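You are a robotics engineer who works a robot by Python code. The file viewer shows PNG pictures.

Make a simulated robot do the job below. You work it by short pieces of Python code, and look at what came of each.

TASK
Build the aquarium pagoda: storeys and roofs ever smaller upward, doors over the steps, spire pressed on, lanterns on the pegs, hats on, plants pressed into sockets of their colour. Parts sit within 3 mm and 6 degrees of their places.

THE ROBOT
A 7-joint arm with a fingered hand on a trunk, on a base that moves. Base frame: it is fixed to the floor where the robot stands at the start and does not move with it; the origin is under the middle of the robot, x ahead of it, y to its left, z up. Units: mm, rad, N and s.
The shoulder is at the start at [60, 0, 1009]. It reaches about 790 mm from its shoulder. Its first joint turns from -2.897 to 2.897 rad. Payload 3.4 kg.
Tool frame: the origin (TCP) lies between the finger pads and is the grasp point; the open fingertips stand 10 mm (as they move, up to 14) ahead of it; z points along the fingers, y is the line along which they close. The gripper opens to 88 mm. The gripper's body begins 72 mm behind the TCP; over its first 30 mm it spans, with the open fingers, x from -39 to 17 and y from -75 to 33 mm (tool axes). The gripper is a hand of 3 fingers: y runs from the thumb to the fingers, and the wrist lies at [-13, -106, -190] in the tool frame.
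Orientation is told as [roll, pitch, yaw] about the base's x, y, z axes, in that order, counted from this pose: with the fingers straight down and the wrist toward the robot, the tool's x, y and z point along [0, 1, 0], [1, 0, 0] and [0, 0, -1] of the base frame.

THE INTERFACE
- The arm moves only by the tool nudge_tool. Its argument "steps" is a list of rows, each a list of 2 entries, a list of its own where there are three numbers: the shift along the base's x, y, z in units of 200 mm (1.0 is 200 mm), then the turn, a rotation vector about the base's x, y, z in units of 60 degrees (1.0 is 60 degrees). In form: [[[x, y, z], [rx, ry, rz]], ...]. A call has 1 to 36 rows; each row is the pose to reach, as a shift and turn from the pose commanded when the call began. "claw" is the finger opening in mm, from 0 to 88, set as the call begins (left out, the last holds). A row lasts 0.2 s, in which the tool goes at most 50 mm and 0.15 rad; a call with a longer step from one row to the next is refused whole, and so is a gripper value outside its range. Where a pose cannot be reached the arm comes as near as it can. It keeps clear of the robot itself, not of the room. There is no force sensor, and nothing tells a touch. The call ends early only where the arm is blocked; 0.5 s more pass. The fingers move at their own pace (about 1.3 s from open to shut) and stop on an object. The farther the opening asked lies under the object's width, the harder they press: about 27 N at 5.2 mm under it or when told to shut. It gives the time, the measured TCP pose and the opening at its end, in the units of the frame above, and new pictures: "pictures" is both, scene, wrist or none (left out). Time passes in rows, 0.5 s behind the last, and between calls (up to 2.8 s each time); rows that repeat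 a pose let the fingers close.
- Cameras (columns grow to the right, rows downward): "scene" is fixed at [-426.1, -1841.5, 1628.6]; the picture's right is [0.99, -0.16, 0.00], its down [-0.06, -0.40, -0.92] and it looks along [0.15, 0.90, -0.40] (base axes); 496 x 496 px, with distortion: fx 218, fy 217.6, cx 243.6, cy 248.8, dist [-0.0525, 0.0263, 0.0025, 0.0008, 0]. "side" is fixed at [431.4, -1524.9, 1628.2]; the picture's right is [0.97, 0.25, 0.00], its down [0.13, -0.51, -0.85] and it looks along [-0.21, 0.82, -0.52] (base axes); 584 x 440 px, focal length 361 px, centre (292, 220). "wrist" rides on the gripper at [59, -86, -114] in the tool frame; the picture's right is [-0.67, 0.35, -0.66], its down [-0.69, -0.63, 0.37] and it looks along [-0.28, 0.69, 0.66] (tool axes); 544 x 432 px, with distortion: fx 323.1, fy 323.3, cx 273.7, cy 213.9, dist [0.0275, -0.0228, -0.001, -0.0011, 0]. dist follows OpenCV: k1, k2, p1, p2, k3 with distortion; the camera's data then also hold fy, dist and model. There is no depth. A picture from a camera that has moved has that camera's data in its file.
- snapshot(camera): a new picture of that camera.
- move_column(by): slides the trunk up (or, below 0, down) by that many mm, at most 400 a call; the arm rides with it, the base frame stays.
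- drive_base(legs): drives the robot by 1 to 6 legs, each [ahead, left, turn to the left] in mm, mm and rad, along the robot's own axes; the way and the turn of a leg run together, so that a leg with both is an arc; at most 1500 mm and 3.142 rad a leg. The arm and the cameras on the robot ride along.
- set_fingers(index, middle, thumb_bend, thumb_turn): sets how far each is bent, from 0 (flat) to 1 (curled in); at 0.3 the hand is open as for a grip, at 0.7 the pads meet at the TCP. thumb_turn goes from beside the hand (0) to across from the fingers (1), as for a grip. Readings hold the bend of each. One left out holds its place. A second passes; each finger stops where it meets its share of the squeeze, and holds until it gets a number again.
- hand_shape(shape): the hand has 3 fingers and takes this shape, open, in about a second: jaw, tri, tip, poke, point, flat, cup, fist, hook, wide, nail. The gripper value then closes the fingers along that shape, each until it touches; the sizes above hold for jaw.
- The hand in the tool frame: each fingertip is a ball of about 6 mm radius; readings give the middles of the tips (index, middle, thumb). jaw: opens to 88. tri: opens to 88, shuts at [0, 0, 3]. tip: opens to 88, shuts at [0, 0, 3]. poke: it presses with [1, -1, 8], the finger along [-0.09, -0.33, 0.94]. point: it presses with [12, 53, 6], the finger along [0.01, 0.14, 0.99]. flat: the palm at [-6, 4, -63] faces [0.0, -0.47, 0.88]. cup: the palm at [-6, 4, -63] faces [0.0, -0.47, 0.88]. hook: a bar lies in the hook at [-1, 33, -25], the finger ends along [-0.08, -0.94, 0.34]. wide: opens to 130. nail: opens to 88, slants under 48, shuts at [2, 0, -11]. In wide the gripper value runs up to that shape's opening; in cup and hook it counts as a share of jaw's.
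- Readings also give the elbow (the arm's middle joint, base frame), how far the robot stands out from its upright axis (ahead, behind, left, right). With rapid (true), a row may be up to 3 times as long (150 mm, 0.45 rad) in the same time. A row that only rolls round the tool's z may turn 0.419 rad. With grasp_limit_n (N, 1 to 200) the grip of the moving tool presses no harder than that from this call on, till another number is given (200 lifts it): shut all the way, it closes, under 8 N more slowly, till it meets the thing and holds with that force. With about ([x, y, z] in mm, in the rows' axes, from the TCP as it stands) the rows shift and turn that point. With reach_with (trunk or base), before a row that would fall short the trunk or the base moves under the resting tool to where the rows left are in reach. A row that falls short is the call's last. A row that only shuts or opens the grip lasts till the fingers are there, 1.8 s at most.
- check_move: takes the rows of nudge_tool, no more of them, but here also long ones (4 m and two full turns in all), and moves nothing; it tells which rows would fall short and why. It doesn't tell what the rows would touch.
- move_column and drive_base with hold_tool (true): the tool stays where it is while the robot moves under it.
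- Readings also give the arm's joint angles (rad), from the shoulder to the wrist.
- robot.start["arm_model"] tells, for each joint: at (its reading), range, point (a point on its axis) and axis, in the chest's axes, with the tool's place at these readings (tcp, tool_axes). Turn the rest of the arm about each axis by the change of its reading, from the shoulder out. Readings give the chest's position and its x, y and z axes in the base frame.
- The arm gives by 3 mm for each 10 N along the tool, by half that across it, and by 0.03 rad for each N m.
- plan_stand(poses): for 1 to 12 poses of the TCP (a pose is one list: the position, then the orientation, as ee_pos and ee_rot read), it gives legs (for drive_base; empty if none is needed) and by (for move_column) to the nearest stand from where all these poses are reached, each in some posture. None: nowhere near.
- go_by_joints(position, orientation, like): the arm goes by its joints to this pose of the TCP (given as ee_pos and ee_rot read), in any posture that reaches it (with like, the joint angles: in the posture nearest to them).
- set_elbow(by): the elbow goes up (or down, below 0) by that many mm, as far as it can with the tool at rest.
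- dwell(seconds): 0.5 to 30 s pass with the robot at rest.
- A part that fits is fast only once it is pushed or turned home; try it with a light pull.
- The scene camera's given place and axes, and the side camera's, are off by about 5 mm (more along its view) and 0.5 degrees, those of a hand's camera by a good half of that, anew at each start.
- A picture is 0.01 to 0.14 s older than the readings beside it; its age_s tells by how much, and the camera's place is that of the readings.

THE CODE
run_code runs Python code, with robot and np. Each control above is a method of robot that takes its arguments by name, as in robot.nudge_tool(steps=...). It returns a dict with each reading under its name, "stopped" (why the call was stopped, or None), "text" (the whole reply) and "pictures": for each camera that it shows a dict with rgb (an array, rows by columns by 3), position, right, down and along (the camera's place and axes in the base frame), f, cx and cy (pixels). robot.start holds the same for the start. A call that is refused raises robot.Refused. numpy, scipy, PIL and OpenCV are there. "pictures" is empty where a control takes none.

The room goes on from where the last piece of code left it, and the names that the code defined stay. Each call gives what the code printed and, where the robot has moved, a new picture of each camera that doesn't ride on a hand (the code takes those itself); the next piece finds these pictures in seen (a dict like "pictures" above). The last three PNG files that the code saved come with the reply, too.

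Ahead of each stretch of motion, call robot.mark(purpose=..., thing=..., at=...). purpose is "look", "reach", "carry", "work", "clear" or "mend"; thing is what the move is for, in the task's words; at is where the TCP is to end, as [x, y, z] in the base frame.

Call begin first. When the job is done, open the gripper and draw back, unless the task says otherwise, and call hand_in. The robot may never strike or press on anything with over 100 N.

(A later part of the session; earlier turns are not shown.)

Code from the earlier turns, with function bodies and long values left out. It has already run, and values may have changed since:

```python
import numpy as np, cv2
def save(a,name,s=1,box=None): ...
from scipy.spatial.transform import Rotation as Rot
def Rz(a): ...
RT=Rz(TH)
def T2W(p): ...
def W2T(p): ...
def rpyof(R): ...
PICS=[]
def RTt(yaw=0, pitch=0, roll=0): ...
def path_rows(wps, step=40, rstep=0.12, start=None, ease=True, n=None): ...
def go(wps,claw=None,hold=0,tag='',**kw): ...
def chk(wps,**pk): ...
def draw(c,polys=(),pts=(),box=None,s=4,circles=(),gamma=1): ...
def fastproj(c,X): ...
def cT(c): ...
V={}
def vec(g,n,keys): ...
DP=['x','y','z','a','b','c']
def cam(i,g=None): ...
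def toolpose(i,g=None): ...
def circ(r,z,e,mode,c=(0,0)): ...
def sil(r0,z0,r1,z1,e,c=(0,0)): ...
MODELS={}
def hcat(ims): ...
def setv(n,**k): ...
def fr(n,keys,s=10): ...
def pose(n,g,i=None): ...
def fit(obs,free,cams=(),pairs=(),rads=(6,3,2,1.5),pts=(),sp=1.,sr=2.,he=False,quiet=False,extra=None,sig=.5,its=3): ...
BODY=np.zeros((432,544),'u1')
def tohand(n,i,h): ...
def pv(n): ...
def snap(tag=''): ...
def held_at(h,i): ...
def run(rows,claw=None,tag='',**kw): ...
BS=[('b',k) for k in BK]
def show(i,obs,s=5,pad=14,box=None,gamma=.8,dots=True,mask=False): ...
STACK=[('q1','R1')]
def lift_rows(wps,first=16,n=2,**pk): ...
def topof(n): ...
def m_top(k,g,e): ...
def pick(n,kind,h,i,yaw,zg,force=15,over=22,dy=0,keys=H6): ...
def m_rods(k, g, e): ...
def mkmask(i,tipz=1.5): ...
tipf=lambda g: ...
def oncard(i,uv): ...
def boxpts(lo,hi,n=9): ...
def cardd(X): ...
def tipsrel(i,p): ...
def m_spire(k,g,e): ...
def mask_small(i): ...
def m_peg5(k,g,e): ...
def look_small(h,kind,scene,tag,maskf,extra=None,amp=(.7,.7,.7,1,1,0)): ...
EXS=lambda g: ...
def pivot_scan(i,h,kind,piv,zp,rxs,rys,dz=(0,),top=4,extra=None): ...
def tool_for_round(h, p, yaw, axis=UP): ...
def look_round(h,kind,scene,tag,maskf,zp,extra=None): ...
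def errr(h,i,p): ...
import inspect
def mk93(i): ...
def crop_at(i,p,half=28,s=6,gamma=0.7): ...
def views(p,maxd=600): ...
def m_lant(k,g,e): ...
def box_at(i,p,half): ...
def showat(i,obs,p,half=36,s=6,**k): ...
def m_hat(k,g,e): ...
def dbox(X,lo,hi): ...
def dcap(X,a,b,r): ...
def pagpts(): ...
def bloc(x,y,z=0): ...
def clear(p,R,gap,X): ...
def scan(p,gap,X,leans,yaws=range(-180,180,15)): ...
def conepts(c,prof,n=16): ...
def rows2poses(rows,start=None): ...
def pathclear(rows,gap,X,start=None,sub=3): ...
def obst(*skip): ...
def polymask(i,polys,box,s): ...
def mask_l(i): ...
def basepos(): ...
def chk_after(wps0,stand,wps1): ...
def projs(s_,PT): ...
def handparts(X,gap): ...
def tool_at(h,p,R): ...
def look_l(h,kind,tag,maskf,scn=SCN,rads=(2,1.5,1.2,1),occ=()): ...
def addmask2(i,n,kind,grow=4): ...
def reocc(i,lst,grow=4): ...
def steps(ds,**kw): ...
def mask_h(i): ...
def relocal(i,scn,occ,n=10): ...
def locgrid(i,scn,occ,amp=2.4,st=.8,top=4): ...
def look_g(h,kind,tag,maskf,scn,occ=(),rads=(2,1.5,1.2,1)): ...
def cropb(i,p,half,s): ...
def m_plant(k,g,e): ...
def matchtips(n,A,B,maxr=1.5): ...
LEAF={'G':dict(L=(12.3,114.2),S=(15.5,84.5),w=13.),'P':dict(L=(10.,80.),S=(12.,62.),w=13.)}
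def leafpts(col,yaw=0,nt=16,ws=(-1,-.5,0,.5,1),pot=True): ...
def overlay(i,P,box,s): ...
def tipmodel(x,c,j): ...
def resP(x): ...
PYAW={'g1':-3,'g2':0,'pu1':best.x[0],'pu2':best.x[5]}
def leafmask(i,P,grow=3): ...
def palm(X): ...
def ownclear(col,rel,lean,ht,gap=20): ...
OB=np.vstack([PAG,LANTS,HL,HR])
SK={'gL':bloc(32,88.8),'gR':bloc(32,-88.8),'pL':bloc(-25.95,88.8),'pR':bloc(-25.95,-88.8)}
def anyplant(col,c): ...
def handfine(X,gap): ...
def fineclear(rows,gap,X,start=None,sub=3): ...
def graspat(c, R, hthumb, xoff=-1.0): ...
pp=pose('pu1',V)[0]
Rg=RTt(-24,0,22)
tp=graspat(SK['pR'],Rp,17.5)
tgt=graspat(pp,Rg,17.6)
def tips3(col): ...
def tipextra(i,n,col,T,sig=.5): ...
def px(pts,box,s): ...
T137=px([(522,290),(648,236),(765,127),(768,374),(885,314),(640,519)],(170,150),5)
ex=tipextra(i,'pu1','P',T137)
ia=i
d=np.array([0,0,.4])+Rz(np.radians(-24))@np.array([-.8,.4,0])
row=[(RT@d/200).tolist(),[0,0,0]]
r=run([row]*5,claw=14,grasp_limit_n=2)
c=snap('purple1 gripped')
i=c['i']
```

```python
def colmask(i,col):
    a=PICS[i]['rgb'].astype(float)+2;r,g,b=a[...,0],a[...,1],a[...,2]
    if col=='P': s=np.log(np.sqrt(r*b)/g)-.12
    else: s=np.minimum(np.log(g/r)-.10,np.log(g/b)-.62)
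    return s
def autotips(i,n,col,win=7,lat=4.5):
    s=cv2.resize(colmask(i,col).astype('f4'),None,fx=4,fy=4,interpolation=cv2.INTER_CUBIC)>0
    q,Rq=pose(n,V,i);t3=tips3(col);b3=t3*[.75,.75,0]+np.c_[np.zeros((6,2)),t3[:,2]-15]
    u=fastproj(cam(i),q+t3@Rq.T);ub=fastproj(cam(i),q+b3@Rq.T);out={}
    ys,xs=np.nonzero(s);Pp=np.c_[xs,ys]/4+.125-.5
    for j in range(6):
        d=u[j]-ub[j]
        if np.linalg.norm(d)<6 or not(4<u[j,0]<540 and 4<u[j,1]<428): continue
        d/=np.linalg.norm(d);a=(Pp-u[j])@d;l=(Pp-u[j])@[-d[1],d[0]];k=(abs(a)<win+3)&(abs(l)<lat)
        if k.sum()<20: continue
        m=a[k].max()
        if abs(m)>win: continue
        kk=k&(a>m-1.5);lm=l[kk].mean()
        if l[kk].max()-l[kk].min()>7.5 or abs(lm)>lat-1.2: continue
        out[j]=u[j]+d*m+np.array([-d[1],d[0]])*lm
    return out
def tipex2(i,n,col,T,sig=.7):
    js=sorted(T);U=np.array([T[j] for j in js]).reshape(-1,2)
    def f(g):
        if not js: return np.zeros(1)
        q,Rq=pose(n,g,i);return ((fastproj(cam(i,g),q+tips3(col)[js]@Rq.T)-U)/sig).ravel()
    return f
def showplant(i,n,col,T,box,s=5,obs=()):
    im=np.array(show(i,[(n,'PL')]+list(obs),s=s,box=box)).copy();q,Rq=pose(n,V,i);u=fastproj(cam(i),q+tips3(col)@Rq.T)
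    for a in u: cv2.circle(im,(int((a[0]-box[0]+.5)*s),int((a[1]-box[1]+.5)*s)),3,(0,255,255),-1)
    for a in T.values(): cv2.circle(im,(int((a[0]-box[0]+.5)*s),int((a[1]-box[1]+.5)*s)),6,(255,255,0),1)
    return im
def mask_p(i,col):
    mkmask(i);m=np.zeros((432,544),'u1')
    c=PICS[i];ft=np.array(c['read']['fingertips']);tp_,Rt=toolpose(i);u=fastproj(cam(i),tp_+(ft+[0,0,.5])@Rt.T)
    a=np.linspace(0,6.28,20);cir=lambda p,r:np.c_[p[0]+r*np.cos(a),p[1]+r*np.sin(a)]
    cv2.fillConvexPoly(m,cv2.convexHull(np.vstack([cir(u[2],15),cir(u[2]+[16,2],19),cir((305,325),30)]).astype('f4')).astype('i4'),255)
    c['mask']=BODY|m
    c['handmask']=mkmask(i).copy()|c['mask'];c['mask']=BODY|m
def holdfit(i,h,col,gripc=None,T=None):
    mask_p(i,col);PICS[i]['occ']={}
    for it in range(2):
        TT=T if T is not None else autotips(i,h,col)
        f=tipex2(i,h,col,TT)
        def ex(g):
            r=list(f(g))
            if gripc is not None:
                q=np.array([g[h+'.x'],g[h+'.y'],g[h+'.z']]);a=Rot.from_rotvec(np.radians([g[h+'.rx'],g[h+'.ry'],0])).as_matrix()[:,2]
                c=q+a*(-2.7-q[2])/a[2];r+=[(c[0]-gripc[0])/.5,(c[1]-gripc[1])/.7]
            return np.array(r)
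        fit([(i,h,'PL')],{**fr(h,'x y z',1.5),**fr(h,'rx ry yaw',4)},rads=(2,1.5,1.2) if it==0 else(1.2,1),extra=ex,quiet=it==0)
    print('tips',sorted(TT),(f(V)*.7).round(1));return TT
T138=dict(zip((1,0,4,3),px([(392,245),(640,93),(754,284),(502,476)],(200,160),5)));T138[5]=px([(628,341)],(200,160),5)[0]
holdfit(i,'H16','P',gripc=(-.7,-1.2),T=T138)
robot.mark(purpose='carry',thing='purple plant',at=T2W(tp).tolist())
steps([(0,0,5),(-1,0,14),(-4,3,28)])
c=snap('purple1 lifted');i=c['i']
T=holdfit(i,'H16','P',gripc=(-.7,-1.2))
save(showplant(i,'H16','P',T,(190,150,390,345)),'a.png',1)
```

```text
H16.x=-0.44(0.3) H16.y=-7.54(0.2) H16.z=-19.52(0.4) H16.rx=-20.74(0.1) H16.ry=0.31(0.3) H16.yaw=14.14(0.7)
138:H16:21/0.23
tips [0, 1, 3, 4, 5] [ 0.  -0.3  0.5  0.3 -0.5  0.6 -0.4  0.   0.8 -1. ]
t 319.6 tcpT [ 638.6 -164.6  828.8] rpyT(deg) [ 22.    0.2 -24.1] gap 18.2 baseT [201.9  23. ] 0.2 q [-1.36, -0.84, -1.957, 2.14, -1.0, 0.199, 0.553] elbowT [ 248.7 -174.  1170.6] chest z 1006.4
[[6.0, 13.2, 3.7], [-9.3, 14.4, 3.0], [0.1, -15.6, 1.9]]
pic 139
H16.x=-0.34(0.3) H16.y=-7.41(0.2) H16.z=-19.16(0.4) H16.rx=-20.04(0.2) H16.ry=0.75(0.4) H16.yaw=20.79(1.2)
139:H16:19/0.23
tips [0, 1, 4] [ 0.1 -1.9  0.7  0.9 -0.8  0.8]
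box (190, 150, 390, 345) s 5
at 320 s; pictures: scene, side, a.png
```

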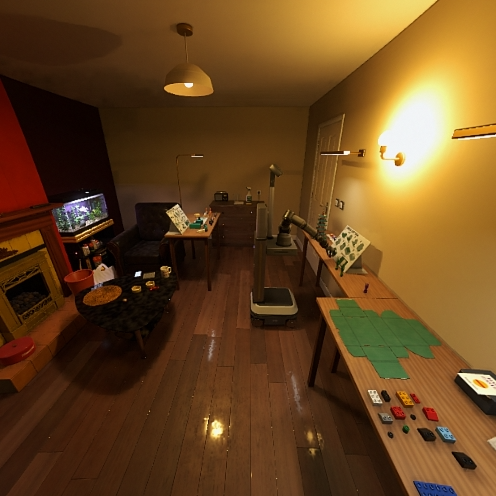

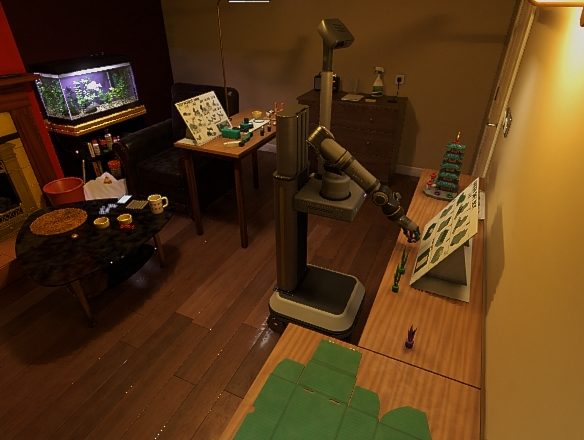

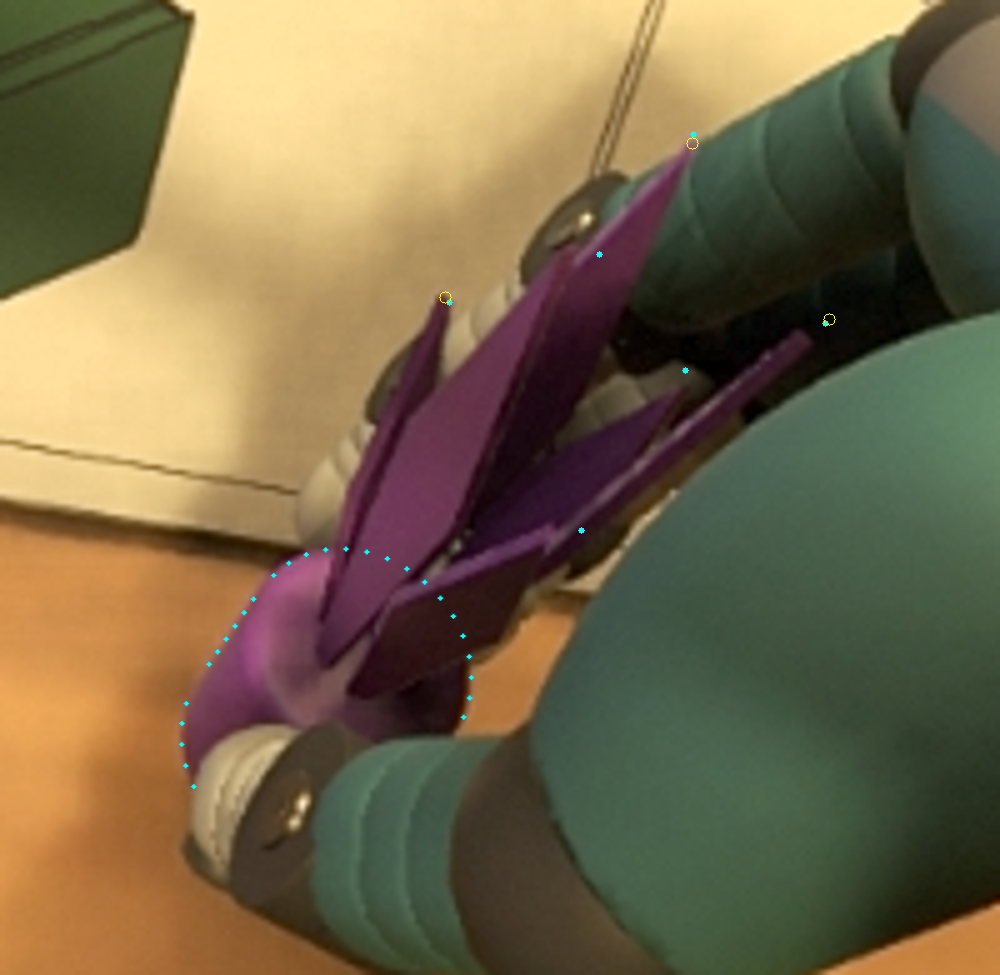

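```python
def colmask(i,col):
    a=PICS[i]['rgb'].astype(float)+2;r,g,b=a[...,0],a[...,1],a[...,2]
    if col=='P': s=np.minimum(np.log(np.sqrt(r*b)/g)-.12,(r-g-7)/40)
    else: s=np.minimum(np.minimum(np.log(g/r)-.10,np.log(g/b)-.62),(g-b-8)/40)
    return s
setv('H16',x=-.44,y=-7.5,z=-19.5,rx=-20.7,ry=.3,yaw=14.1)
T=holdfit(i,'H16','P',gripc=(-.7,-1.2))
tp,Rp=tool_for_round('H16',SK['pR'],-4);print(tp,np.degrees(rpyof(Rp)))
wp=[(np.array([625,-60,855.]),RTt(-22,0,21)),(np.array([645,110,860.]),RTt(-14,0,21)),(np.array([690,260,858.]),Rp),(tp+[0,-3,30],Rp),(tp+[0,0,17],Rp)]
rows=path_rows(wp,step=42)
m=pathclear(rows,18,np.vstack([OB,obst('pu1')]));r=chk(wp,step=42)
SCNR=BS+[('q1','R1'),('q2','R2'),('lR','L'),('hR','HAT')]
def look_p(h,col,tag,scn,occ,gripc=(-.7,-1.2)):
    c=snap(tag);i=c['i'];T=holdfit(i,h,col,gripc=gripc)
    PICS[i]['mask']=PICS[i]['handmask'].copy()
    q,Rq=pose(h,V,i);leafmask(i,q+leafpts(col,0,nt=60,ws=np.linspace(-1,1,7),pot=False)@Rq.T,5)
    locgrid(i,scn,[(h,'PL')]+list(occ))
    return i,T
if m[0]>12 and 'every row' in r['text']:
    go(wp,step=42)
    i,T=look_p('H16','P','purple1 hover socket',SCNR,[('hR','HAT'),('lR','L')])
    errr('H16',i,SK['pR'])
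    save(showplant(i,'H16','P',T,(60,100,400,400),4,SCNR),'a.png',1)
```

```text
H16.x=-0.53(0.3) H16.y=-7.47(0.2) H16.z=-19.01(0.4) H16.rx=-20.65(0.2) H16.ry=-0.02(0.3) H16.yaw=15.20(1.2)
139:H16:20/0.16
tips [0, 1, 4] [ 0.1 -0.5  0.1  0.3 -0.4  0.1]
[695.7 323.8 820. ] [20.6  0.  -4. ]
clearance 33i 41i 51i 55i 52i 49m 49m 65m 87b 108b 104t 69t 35i 25i
every row is in reach
fingertips at the last pose, as now bent (base frame): [[755.0, 197.0, 836.0], [753.0, 184.0, 831.0], [726.0, 200.0, 835.0]]
t 323.6 tcpT [694.7 322.2 837. ] rpyT(deg) [20.9  0.1 -3.7] gap 18.4 baseT [201.9  23. ] 0.2 q [-2.862, -0.869, -2.063, 1.89, 1.293, -0.691, -1.073] elbowT [ 466.7    1.  1162.9] chest z 1006.6
["joints allow a turn about the tool's z of: [0.349, -2.094]"]
pic 140
H16.x=-0.27(0.3) H16.y=-6.84(0.2) H16.z=-18.95(0.4) H16.rx=-19.32(0.2) H16.ry=-0.24(0.4) H16.yaw=13.87(1.0)
140:H16:17/0.17
tips [0, 1, 4, 5] [ 0.6 -0.5 -0.3 -0.1  0.1  0.3 -0.9  0. ]
loc [128, 125, 125, 123] [ 0.8  0.7  1.5 -1.9  0.6 -0.7] 4.6s
held - target [-1.4 -1.4 18.3] lean [-0.3 -1.3] cam corr [ 0.8  0.7  1.5 -1.9  0.6 -0.7]
box (60, 100, 400, 400) s 4
at 324 s; pictures: scene, side, a.png
```

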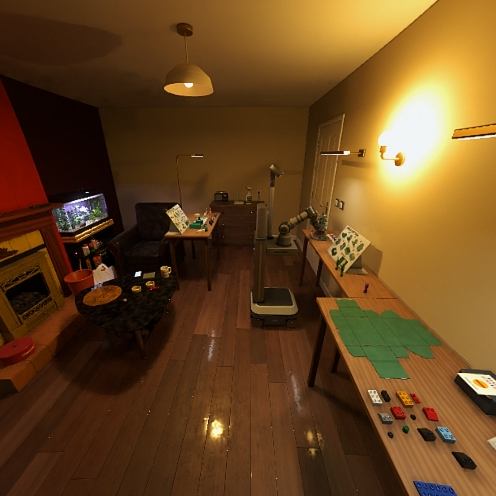

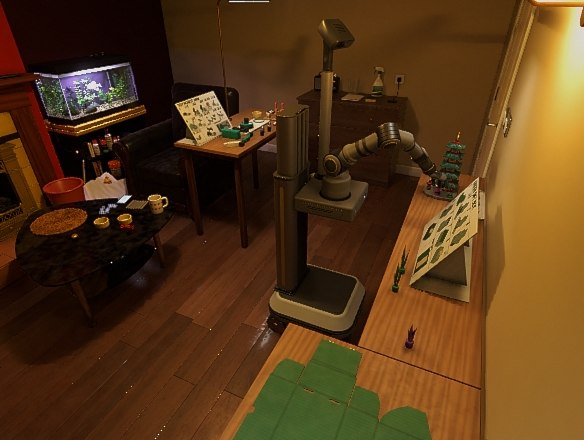

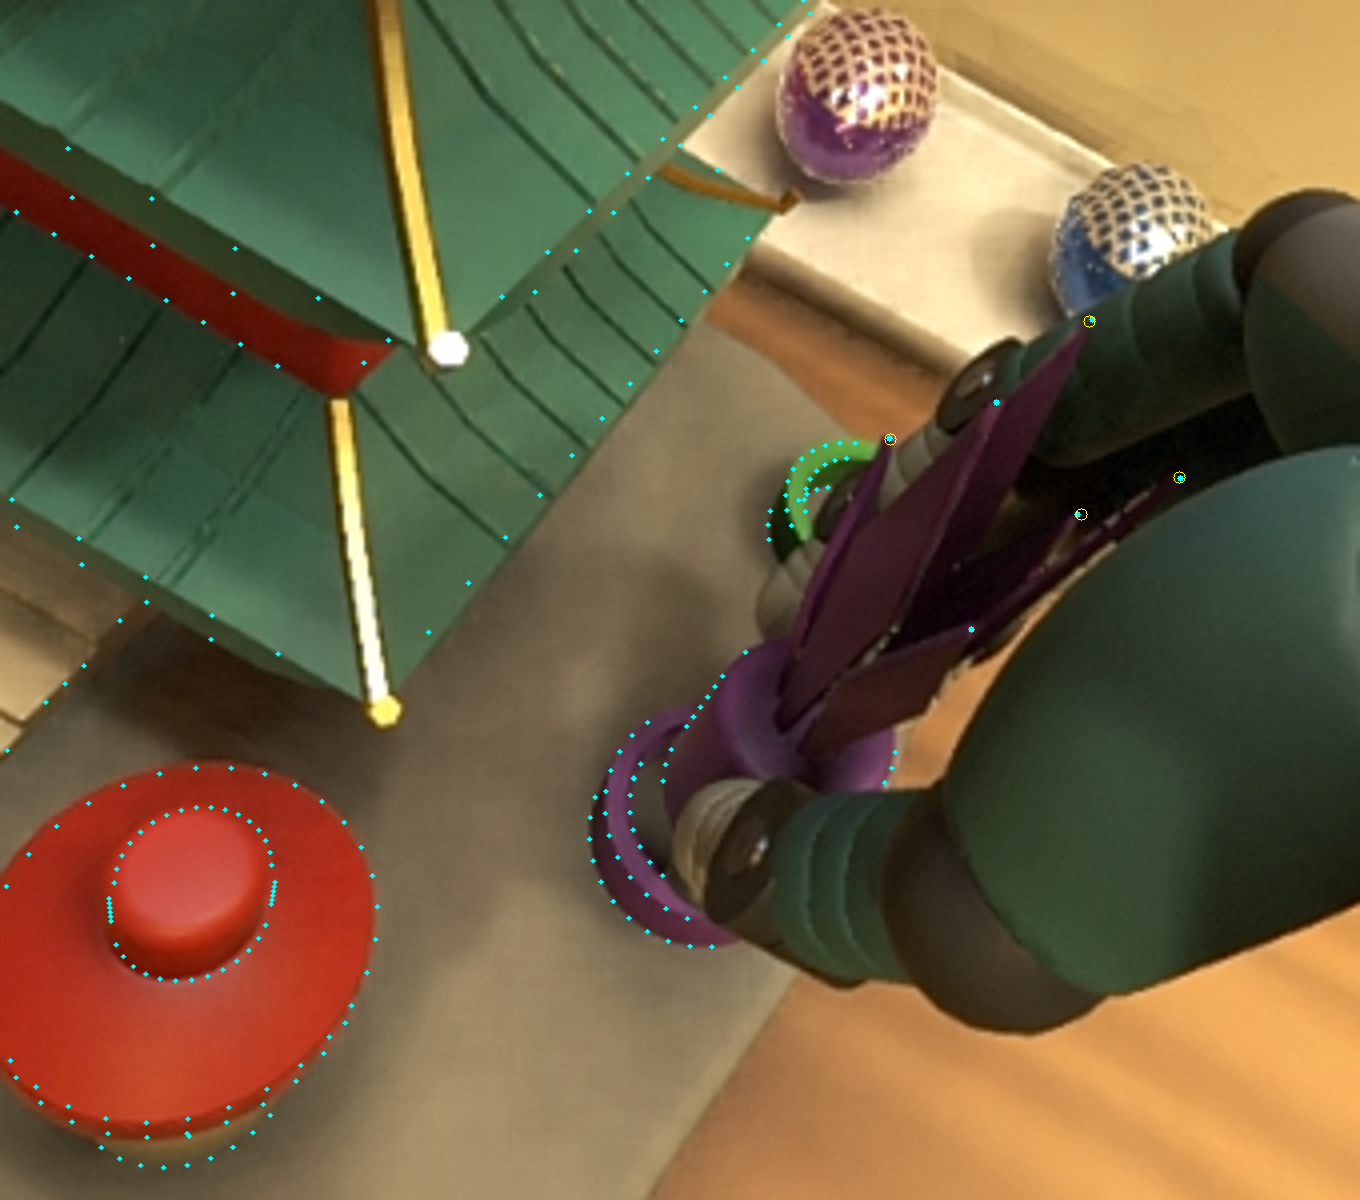

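```python
tp,Rp=tool_for_round('H16',SK['pR']+[0,0,10],-4)
r=chk([(tp,Rp),(tp-[0,0,16],Rp)],start=toolpose(i))
if 'every row' in r['text']:
    go([(tp,Rp)],start=toolpose(i),n=2)
    i,T=look_p('H16','P','purple1 over socket',SCNR,[('hR','HAT'),('lR','L')])
    errr('H16',i,SK['pR'])
    save(showplant(i,'H16','P',T,(160,160,380,370),5,SCNR),'a.png',1)
```

```text
every row is in reach
fingertips at the last pose, as now bent (base frame): [[757.0, 199.0, 812.0], [755.0, 186.0, 807.0], [728.0, 201.0, 811.0]]
t 324.6 tcpT [697.  324.1 829.5] rpyT(deg) [19.7  0.3 -4.2] gap 18.4 baseT [201.9  23. ] 0.2 q [-2.868, -0.935, -2.035, 1.859, 1.281, -0.757, -1.112] elbowT [ 477.2   -2.1 1146.9] chest z 1006.1
["joints allow a turn about the tool's z of: [0.349, -2.094]"]
pic 141
H16.x=-0.31(0.3) H16.y=-6.70(0.2) H16.z=-18.84(0.4) H16.rx=-19.19(0.2) H16.ry=-0.61(0.3) H16.yaw=15.07(1.0)
141:H16:16/0.12
tips [0, 1, 4, 5] [ 0.1 -0.3 -0.2 -0.7  0.6  0.6 -0.9  0.2]
loc [94, 102, 105, 100] [-0.5  0.2  0.6 -2.3  1.8 -1.2] 4.2s
held - target [ 1.1 -0.1 10.4] lean [-0.3 -0.2] cam corr [-0.5  0.2  0.6 -2.3  1.8 -1.2]
box (160, 160, 380, 370) s 5
at 325 s; pictures: scene, side, a.png
```

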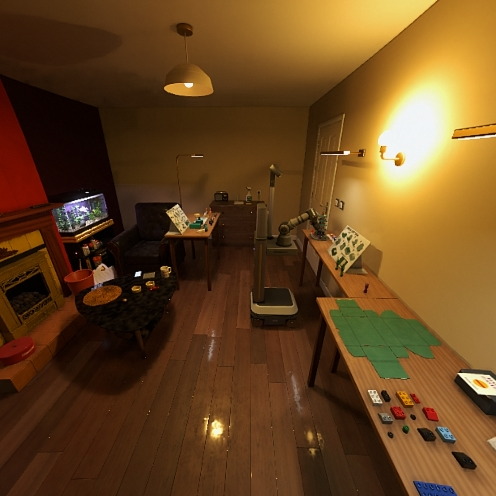

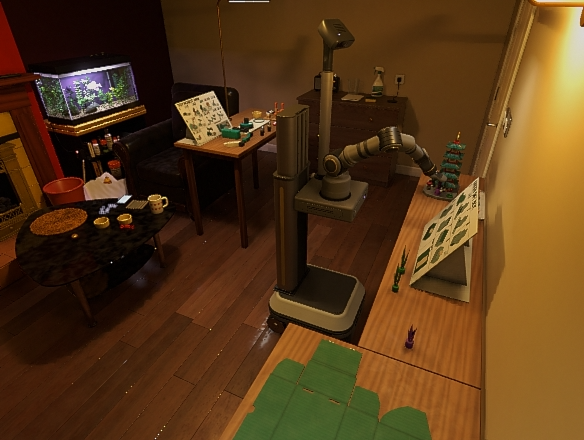

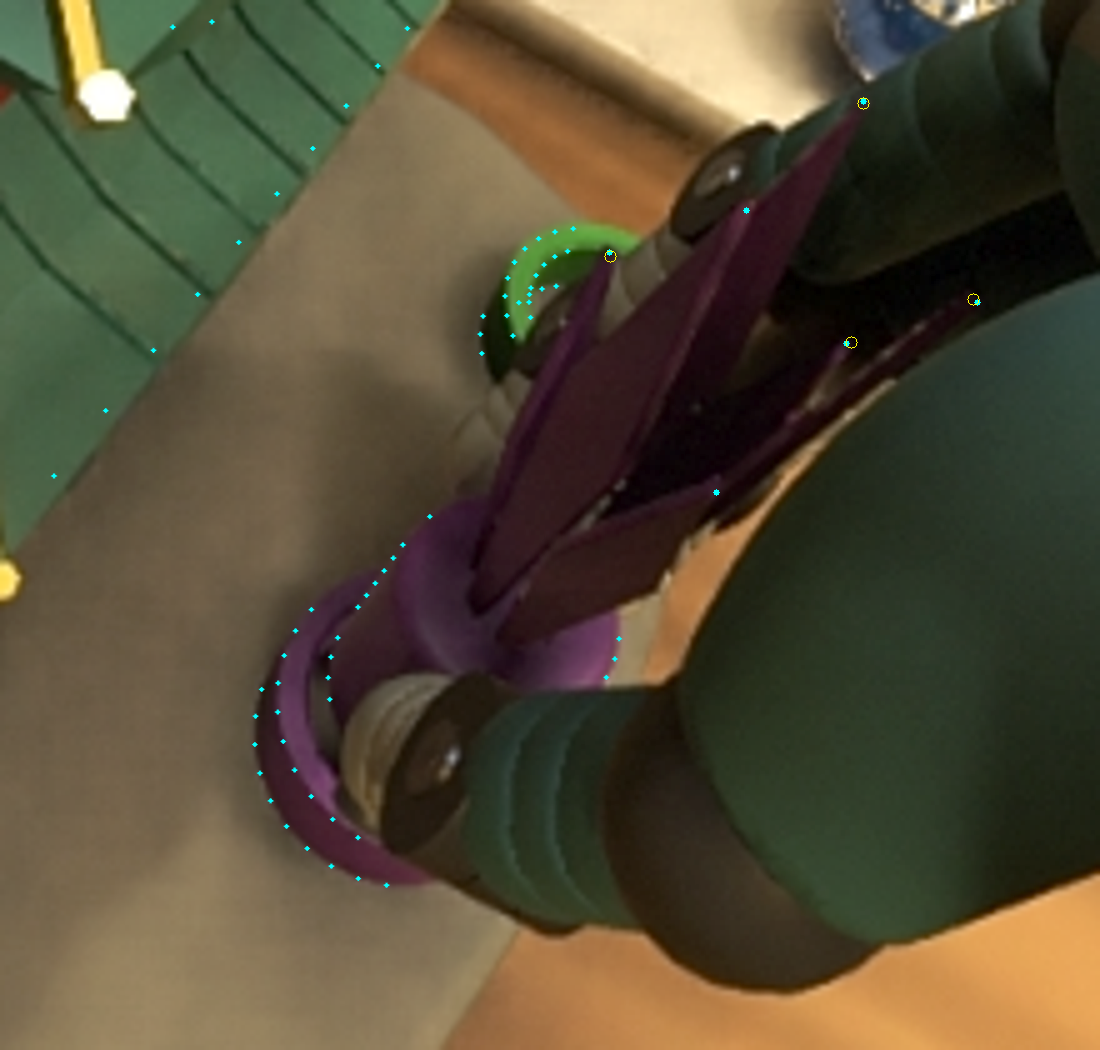

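```python
steps([(-.9,.1,-1.2),(-.9,.1,-4),(-.9,.1,-7)])
i,T=look_p('H16','P','purple1 half',SCNR,[('hR','HAT'),('lR','L')])
errr('H16',i,SK['pR'])
save(showplant(i,'H16','P',T,(160,160,380,370),5,SCNR),'a.png',1)
```

```text
t 325.7 tcpT [695.8 325.4 821.2] rpyT(deg) [19.7  0.3 -4.3] gap 18.4 baseT [201.9  23. ] 0.2 q [-2.862, -0.983, -2.019, 1.861, 1.232, -0.785, -1.098] elbowT [ 482.3   -0.9 1140.4] chest z 1007.0
[[6.0, 13.2, 3.7], [-9.3, 14.4, 3.0], [0.1, -15.6, 1.9]]
pic 142
H16.x=0.29(0.3) H16.y=-7.38(0.2) H16.z=-19.20(0.4) H16.rx=-20.50(0.2) H16.ry=-0.75(0.4) H16.yaw=15.82(1.0)
142:H16:16/0.19
tips [0, 1, 4, 5] [ 1.4 -2.9 -0.5  0.6  0.   1.4 -1.7  0.6]
loc [96, 101, 98, 91] [ 0.2  0.5  0.1 -2.8  0.3 -2.2] 4.4s
held - target [0.5 0.1 3.1] lean [-0.4  1.2] cam corr [ 0.2  0.5  0.1 -2.8  0.3 -2.2]
box (160, 160, 380, 370) s 5
at 326 s; pictures: scene, side, a.png
```

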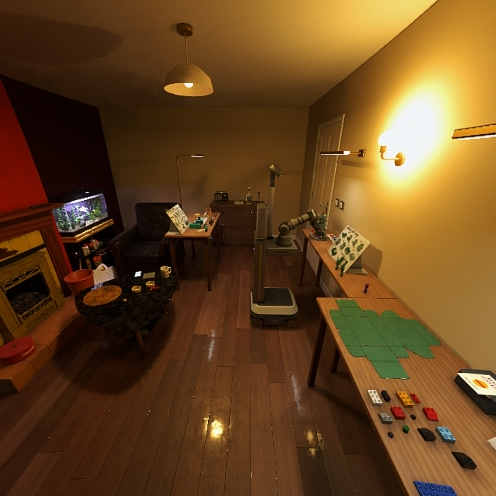

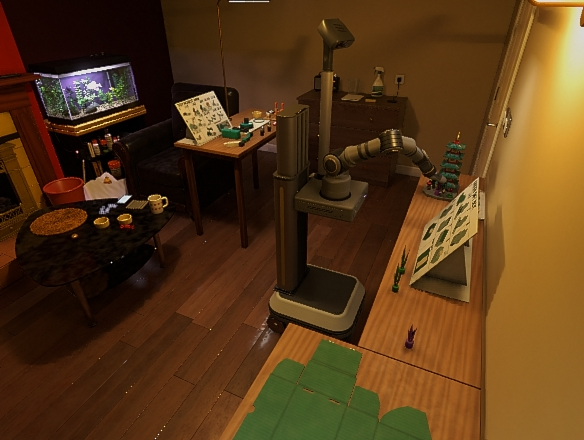

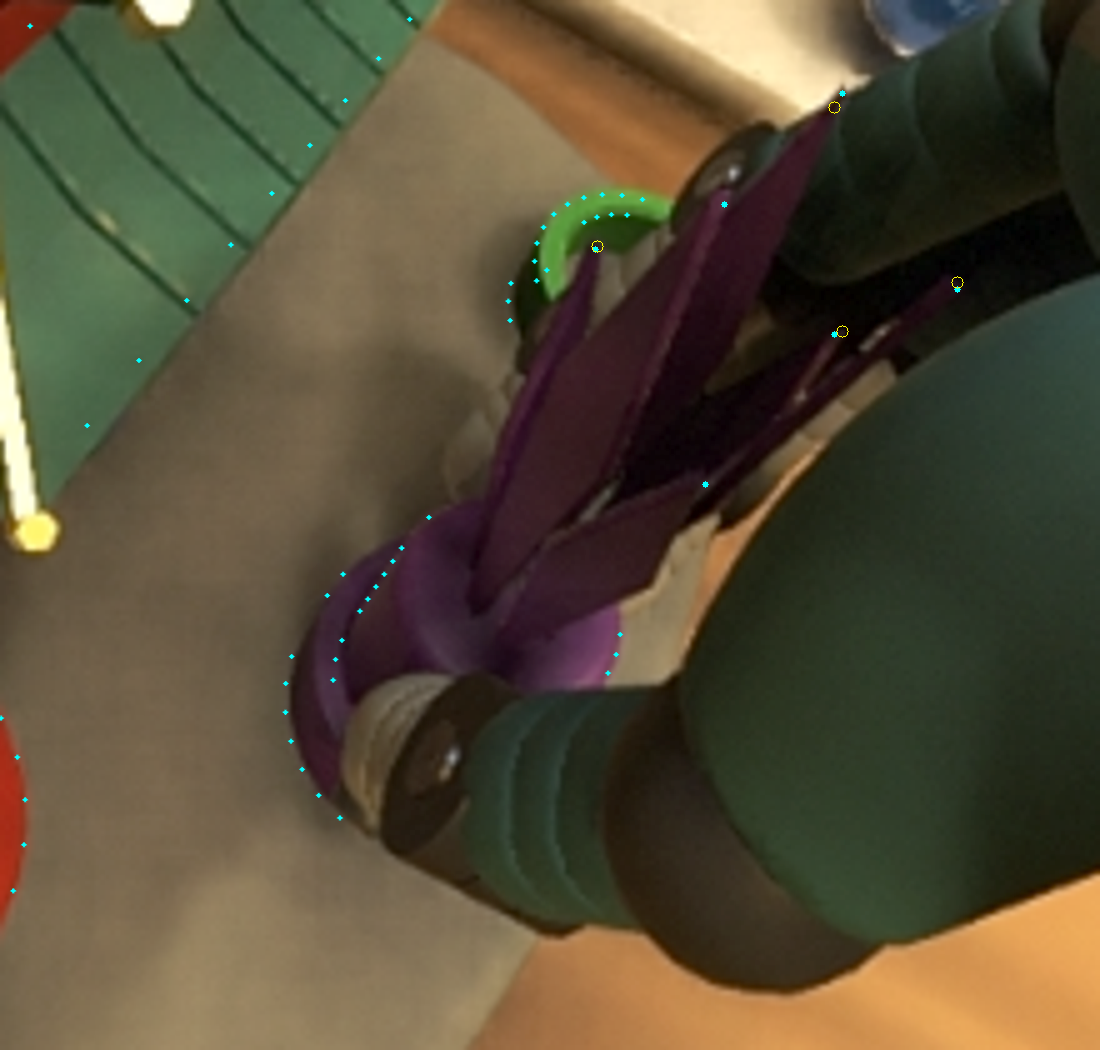

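```python
robot.mark(purpose='work',thing='purple plant',at=T2W(toolpose(i)[0]-[0,0,3]).tolist())
steps([(0,0,0),(0,-.2,-1.5),(0,-.2,-3.5),(0,.1,-5.5),(0,.4,-7.3),(0,.4,-7.3)],claw=10,grasp_limit_n=14)
i,T=look_p('H16','P','purple1 pressed',SCNR,[('hR','HAT'),('lR','L')])
errr('H16',i,SK['pR'])
save(showplant(i,'H16','P',T,(160,160,380,370),5,SCNR),'a.png',1)
```

```text
t 327.2 tcpT [696.1 324.2 819.6] rpyT(deg) [19.5 -0.1 -4.1] gap 15.6 baseT [201.9  23. ] 0.2 q [-2.841, -1.033, -1.983, 1.859, 1.189, -0.826, -1.108] elbowT [ 487.1   -7.  1128.2] chest z 1006.6
[[6.0, 13.2, 3.7], [-8.9, 12.6, 3.3], [-0.4, -14.1, 1.8]]
pic 143
H16.x=-1.06(0.3) H16.y=-6.80(0.2) H16.z=-19.15(0.5) H16.rx=-19.12(0.2) H16.ry=2.19(0.4) H16.yaw=12.92(1.2)
143:H16:13/0.25
tips [0, 1, 4] [ 0.9 -1.8 -0.3  0.6 -0.4  0.7]
loc [103, 94, 95, 92] [-0.4  0.2  2.4 -3.   2.9  3.4] 4.2s
held - target [-0.   0.3  1.7] lean [ 2.2 -0.4] cam corr [-0.4  0.2  2.4 -3.   2.9  3.4]
box (160, 160, 380, 370) s 5
at 327 s; pictures: scene, side, a.png
```

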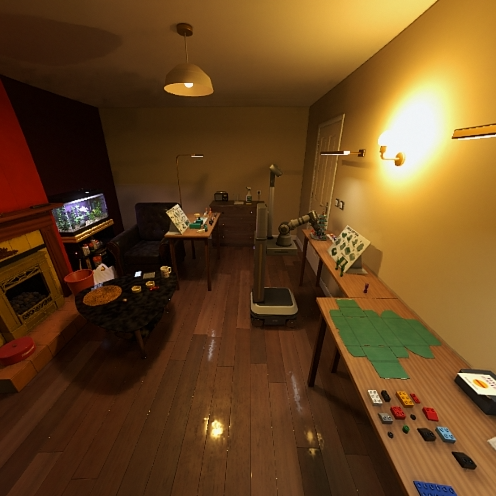

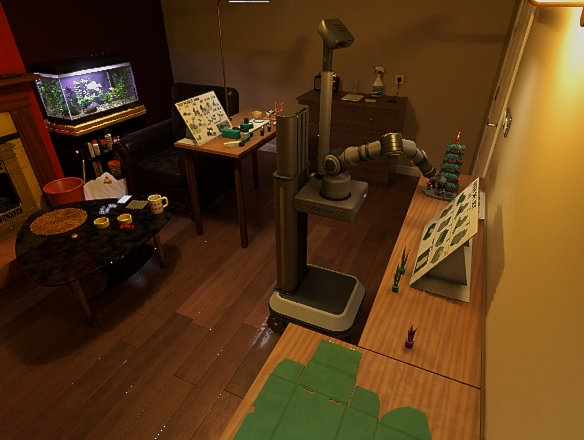

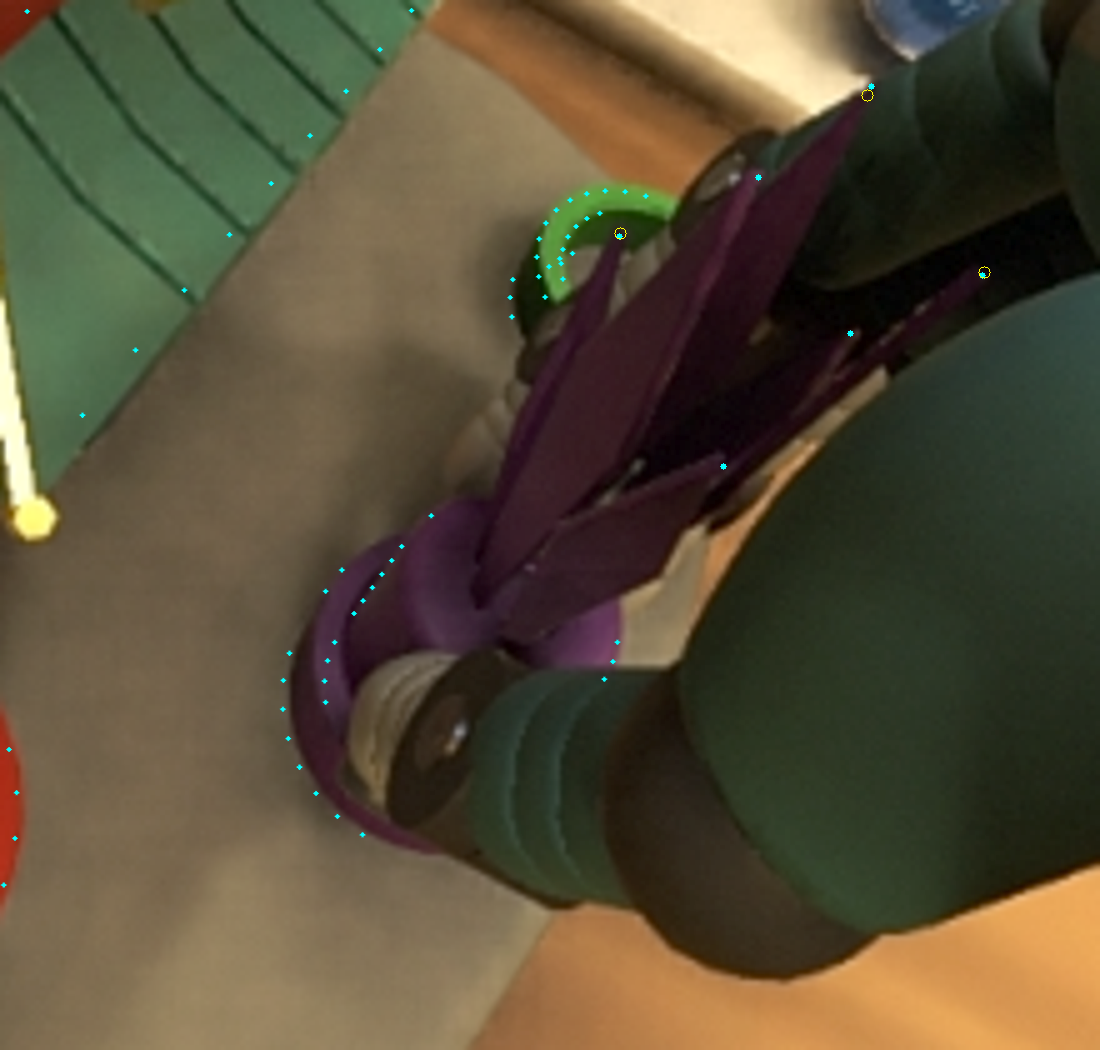

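```python
ip=i
steps([(0,-.3,2.7),(0,-.4,5.3)],grasp_limit_n=2)
c=snap('purple1 unloaded');i1=c['i']
steps([(0,0,1.5),(0,0,3)])
c=snap('purple1 pulled');i2=c['i']
save(hcat([draw(PICS[k],box=(200,165,370,340),s=4,gamma=.5) for k in (ip,i1,i2)]),'a.png',1)
```

```text
t 328.2 tcpT [694.9 325.  820.1] rpyT(deg) [19.4  0.2 -4.2] gap 16.4 baseT [201.9  23. ] 0.2 q [-2.841, -1.03, -1.979, 1.861, 1.199, -0.829, -1.114] elbowT [ 487.    -8.6 1129.4] chest z 1006.2
[[6.0, 13.2, 3.7], [-8.9, 12.6, 3.3], [-1.2, -16.3, 2.4]]
pic 144
t 329.0 tcpT [694.9 325.5 821.3] rpyT(deg) [19.4  0.2 -4.2] gap 17.1 baseT [201.9  23. ] 0.2 q [-2.84, -1.026, -1.976, 1.861, 1.206, -0.829, -1.117] elbowT [ 486.5   -7.6 1131. ] chest z 1006.2
[[5.0, 14.1, 3.4], [-8.9, 13.6, 3.2], [0.0, -16.2, 1.9]]
pic 145
at 329 s; pictures: scene, side
```

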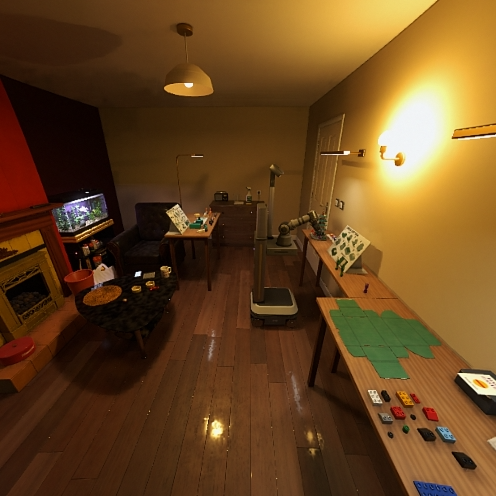

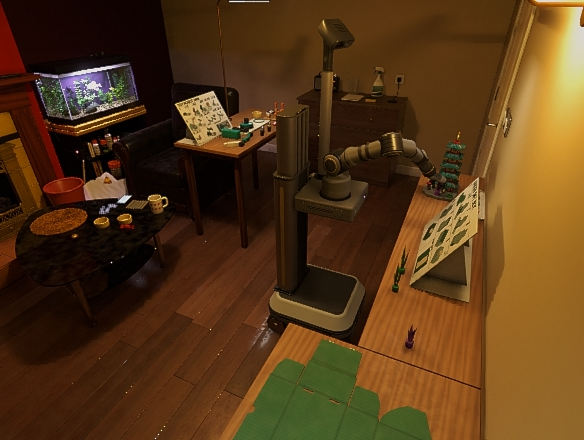

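```python
save(hcat([draw(PICS[k],box=(200,165,370,340),s=4,gamma=.5) for k in (ip,i1,i2)]),'pull1.png',1)
```

```text
at 329 s; pictures: none, as the robot has not moved
```

```python
save(hcat([draw(PICS[k],box=(205,165,365,340),s=4,gamma=.5) for k in (ip,i1,i2)]),'a.png',1)
```

```text
at 329 s; pictures: a.png
```

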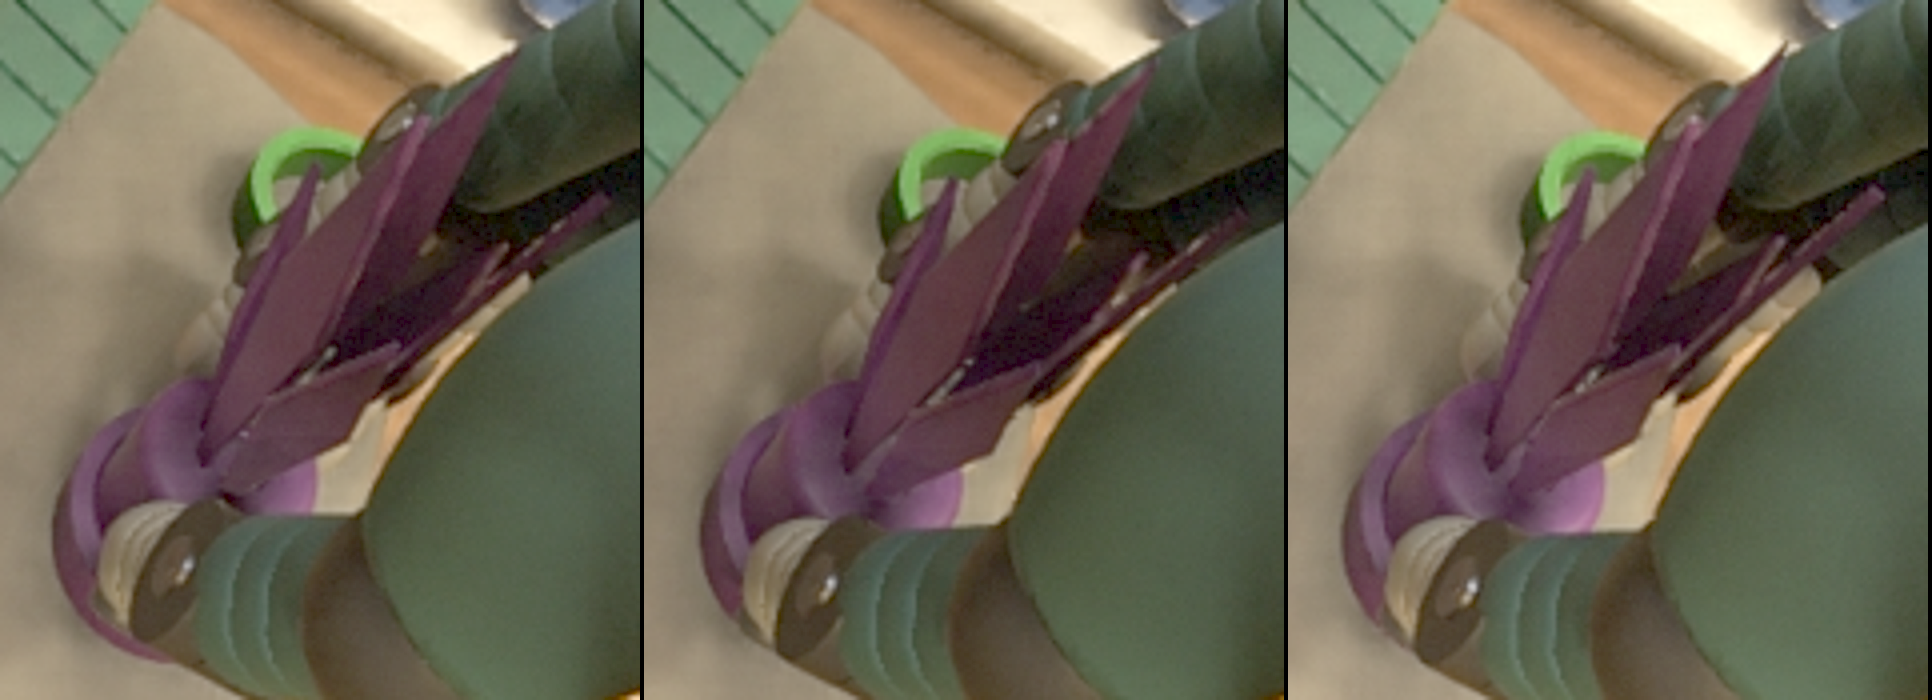

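```python
TP={ip:[(519,46),(318,165),(424,116),(400,343),(607,197),(505,245)],i1:[(516,56),(308,177),(417,140),(394,362),(601,213),(501,254)],i2:[(501,43),(302,168),(406,120),(389,346),(590,190),(496,235)]}
def m_potup(k,g,e):
    r,h=g['PL.r'],g['PL.h'];return sil(r,10,r,h-1.5,e)+circ(r-.2,h-.8,e,'back')
MODELS['PU']=m_potup
def seatfit(i,n,col,T,sock,scn,occ,init,relocate=True):
    mask_p(i,col);m0=PICS[i]['mask'].copy()
    q,Rq=init;setv(n,x=sock[0],y=sock[1],z=sock[2]+1,rx=0,ry=0,yaw=float(np.degrees(np.arctan2(Rq[1,0],Rq[0,0]))))
    PICS[i]['mask']=PICS[i]['handmask'].copy();leafmask(i,q+leafpts(col,0,nt=60,ws=np.linspace(-1,1,7),pot=False)@Rq.T,5)
    if relocate: locgrid(i,scn,[(n,'PU')]+list(occ))
    PICS[i]['mask']=m0;occ_=PICS[i]['occ'];PICS[i]['occ']={}
    f=tipex2(i,n,col,T,.6)
    def ex(g):
        q,Rq=pose(n,g);c=q+Rq[:,2]*5;return np.r_[f(g),(c[:2]-sock[:2])/.4]
    fit([(i,n,'PU')],{**fr(n,'x y z',2),**fr(n,'rx ry yaw',5)},rads=(2,1.5,1.2),extra=ex,quiet=True)
    q,Rq=pose(n,V);print(i,'plant - socket',(q-sock).round(2),'lean',np.degrees(Rq[:2,2]).round(1),'tip rms',np.sqrt(np.mean((f(V)*.6)**2)).round(2),'tcp z',(toolpose(i)[0][2]-sock[2]).round(1))
    PICS[i]['occ']=occ_
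ini=held_at('H16',ip)
for k,pts in TP.items():
    seatfit(k,'sR','P',dict(enumerate(px(pts,(205,165),4))),SK['pR'],SCNR,[('hR','HAT'),('lR','L')],ini)
```

```text
loc [106, 102, 99, 100] [-0.4  0.2  2.4 -3.1  3.1  3.4] 4.3s
143 plant - socket [0.1 0.2 2.2] lean [ 2.1 -0.1] tip rms 0.49 tcp z 22.0
loc [106, 100, 108, 100] [ 0.4  0.3  1.8 -3.1  1.9  2.1] 4.1s
144 plant - socket [0.1 0.2 2.6] lean [0.4 0.6] tip rms 0.48 tcp z 22.6
loc [103, 108, 104, 107] [ 1.1 -0.6  1.5 -1.1  2.4  2.8] 4.3s
145 plant - socket [-0.1  0.2  2.7] lean [2.  1.4] tip rms 0.57 tcp z 23.2
at 329 s; pictures: none, as the robot has not moved
```

```python
print({k:round(v,2) for k,v in V.items() if k.startswith('B.')})
ims=[]
for k,s_,hf in((134,'pR',32),(130,'gR',32),(113,'pL',60)):
    b=box_at(k,SK[s_]+[0,0,4],hf);sc_=int(600/(2*hf));a=np.linspace(0,2*np.pi,40)
    im=draw(PICS[k],box=b,s=sc_,gamma=.5).copy()
    for zz,rr,colr in((0,11.6,(0,255,255)),(2.3,11.6,(255,255,0)),(8.4,11.6,(255,255,255))):
        for u in fastproj(cam(k),SK[s_]+np.c_[rr*np.cos(a),rr*np.sin(a),np.full(40,zz)]): cv2.circle(im,(int((u[0]-b[0]+.5)*sc_),int((u[1]-b[1]+.5)*sc_)),1,colr,-1)
    ims.append(im[:576,:576])
save(hcat(ims),'a.png',1)
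```

```text
{'B.wo': np.float64(68.94), 'B.wi': np.float64(59.75), 'B.h': np.float64(8.18), 'B.ro': np.float64(14.72), 'B.ri': np.float64(11.6), 'B.hs': np.float64(8.44), 'B.px': np.float64(-25.95), 'B.py': np.float64(88.79), 'B.gx': np.float64(32.01), 'B.gy': np.float64(88.84), 'B.lx': np.float64(-76.36), 'B.ly': np.float64(52.05), 'B.rp': np.float64(3.58), 'B.hp': np.float64(11.36), 'B.sw': np.float64(31.74), 'B.sx': np.float64(-35.12), 'B.sd': np.float64(11.2), 'B.sz': np.float64(7.77), 'B.sh': np.float64(2.52), 'B.hi': np.float64(7.32)}
at 329 s; pictures: a.png
```

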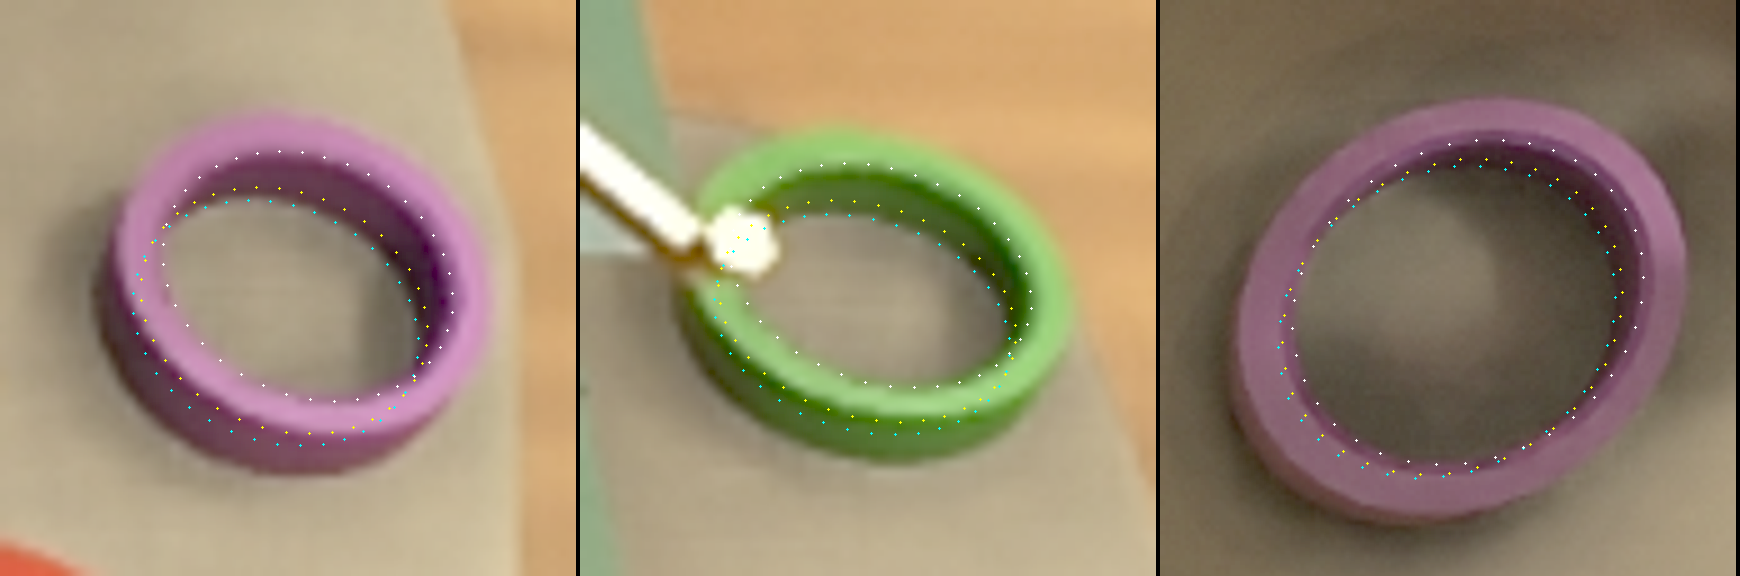

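```python
def m_ring1(k,g,e):
    return circ(g['B.ro'],0.2,e,'front')+circ(g['B.ro']-.2,g['B.hs'],e,'all')+sil(g['B.ro'],0,g['B.ro'],g['B.hs'],e)
MODELS['RG']=m_ring1
for s_ in SK: setv('r'+s_,x=SK[s_][0],y=SK[s_][1],z=SK[s_][2],yaw=0)
ks=(140,141,142,143,144,145)
for k in ks:
    PICS[k]['mask']=PICS[k]['handmask'].copy()
    q,Rq=ini if k>141 else held_at('H16',k)
    leafmask(k,q+leafpts('P',0,nt=60,ws=np.linspace(-1,1,7),pot=False)@Rq.T,6)
    if k<=141:leafmask(k,q+conepts((0,0,0),[(0,11),(21,11)],n=60),3)
    else: leafmask(k,SK['pR']+conepts((0,0,0),[(10,11),(22,11)],n=60),3)
    reocc(k,[('hR','HAT'),('lR','L')]+STACK)
obs=[(k,n,kd) for k in ks for n,kd in[('rpR','RG'),('rgR','RG'),('b','B_t'),('q1','R1'),('q2','R2'),('hR','HAT')]]
fit(obs,{**fr('hR','x y z',2),**fr('q1','x y yaw',1),**fr('q2','x y yaw',1)},cams=list(ks),rads=(2,1.5,1.2,1))
for k in ks: print(k,vec(V,'c%d'%k,DP),toolpose(k)[0],W2T(PICS[k]['read']['ee_pos']))
save(hcat([show(k,[('rpR','RG'),('hR','HAT'),('q1','R1')],s=5,box=(140,230,320,360),gamma=.5) for k in (140,143)]),'a.png',1)
```

```text
hR.x=648.54(0.0) hR.y=365.09(0.0) hR.z=829.30(0.1) q1.x=727.47(0.0) q1.y=408.81(0.0) q1.yaw=-4.11(0.0) q2.x=727.79(0.1) q2.y=409.37(0.1) q2.yaw=-4.30(0.0)
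140:rpR:29/0.19 140:rgR:19/0.38 140:b:19/0.12 140:q1:40/0.20 140:q2:49/0.22 140:hR:69/0.33 141:rpR:26/0.24 141:rgR:17/0.39 141:b:16/0.23 141:q1:39/0.16 141:q2:46/0.25 141:hR:60/0.36 142:rpR:19/0.23 142:rgR:19/0.38 142:b:16/0.22 142:q1:40/0.14 142:q2:47/0.26 142:hR:68/0.42 143:rpR:23/0.32 143:rgR:19/0.43 143:b:16/0.32 143:q1:40/0.15 143:q2:42/0.23 143:hR:66/0.45 144:rpR:20/0.34 144:rgR:17/0.36 144:b:16/0.31 144:q1:42/0.14 144:q2:39/0.23 144:hR:69/0.39 145:rpR:19/0.19 145:rgR:18/0.43 145:b:17/0.28 145:q1:40/0.18 145:q2:45/0.28 145:hR:68/0.38
140 [ 0.5 -0.1  1.2  1.3 -1.1 -0.1] [693.9 321.6 837.9] [694.7 322.2 837. ]
141 [-0.7 -0.5  0.4  0.4  0.7 -0.9] [696.6 323.2 829.9] [697.  324.1 829.5]
142 [ 0.4 -0.1 -0.2  1.6  1.3 -1.8] [695.6 324.3 822.8] [695.8 325.4 821.2]
143 [-0.9  0.1  1.8  0.5 -0.2 -0.6] [695.9 323.9 821.1] [696.1 324.2 819.6]
144 [-0.1  0.1  1.2  1.1 -0.5 -1.2] [695.6 324.6 821.6] [694.9 325.  820.1]
145 [ 0.6 -0.6  1.6  0.1  1.3 -0.4] [695.3 324.5 823. ] [694.9 325.5 821.3]
box (140, 230, 320, 360) s 5
box (140, 230, 320, 360) s 5
at 329 s; pictures: a.png
```

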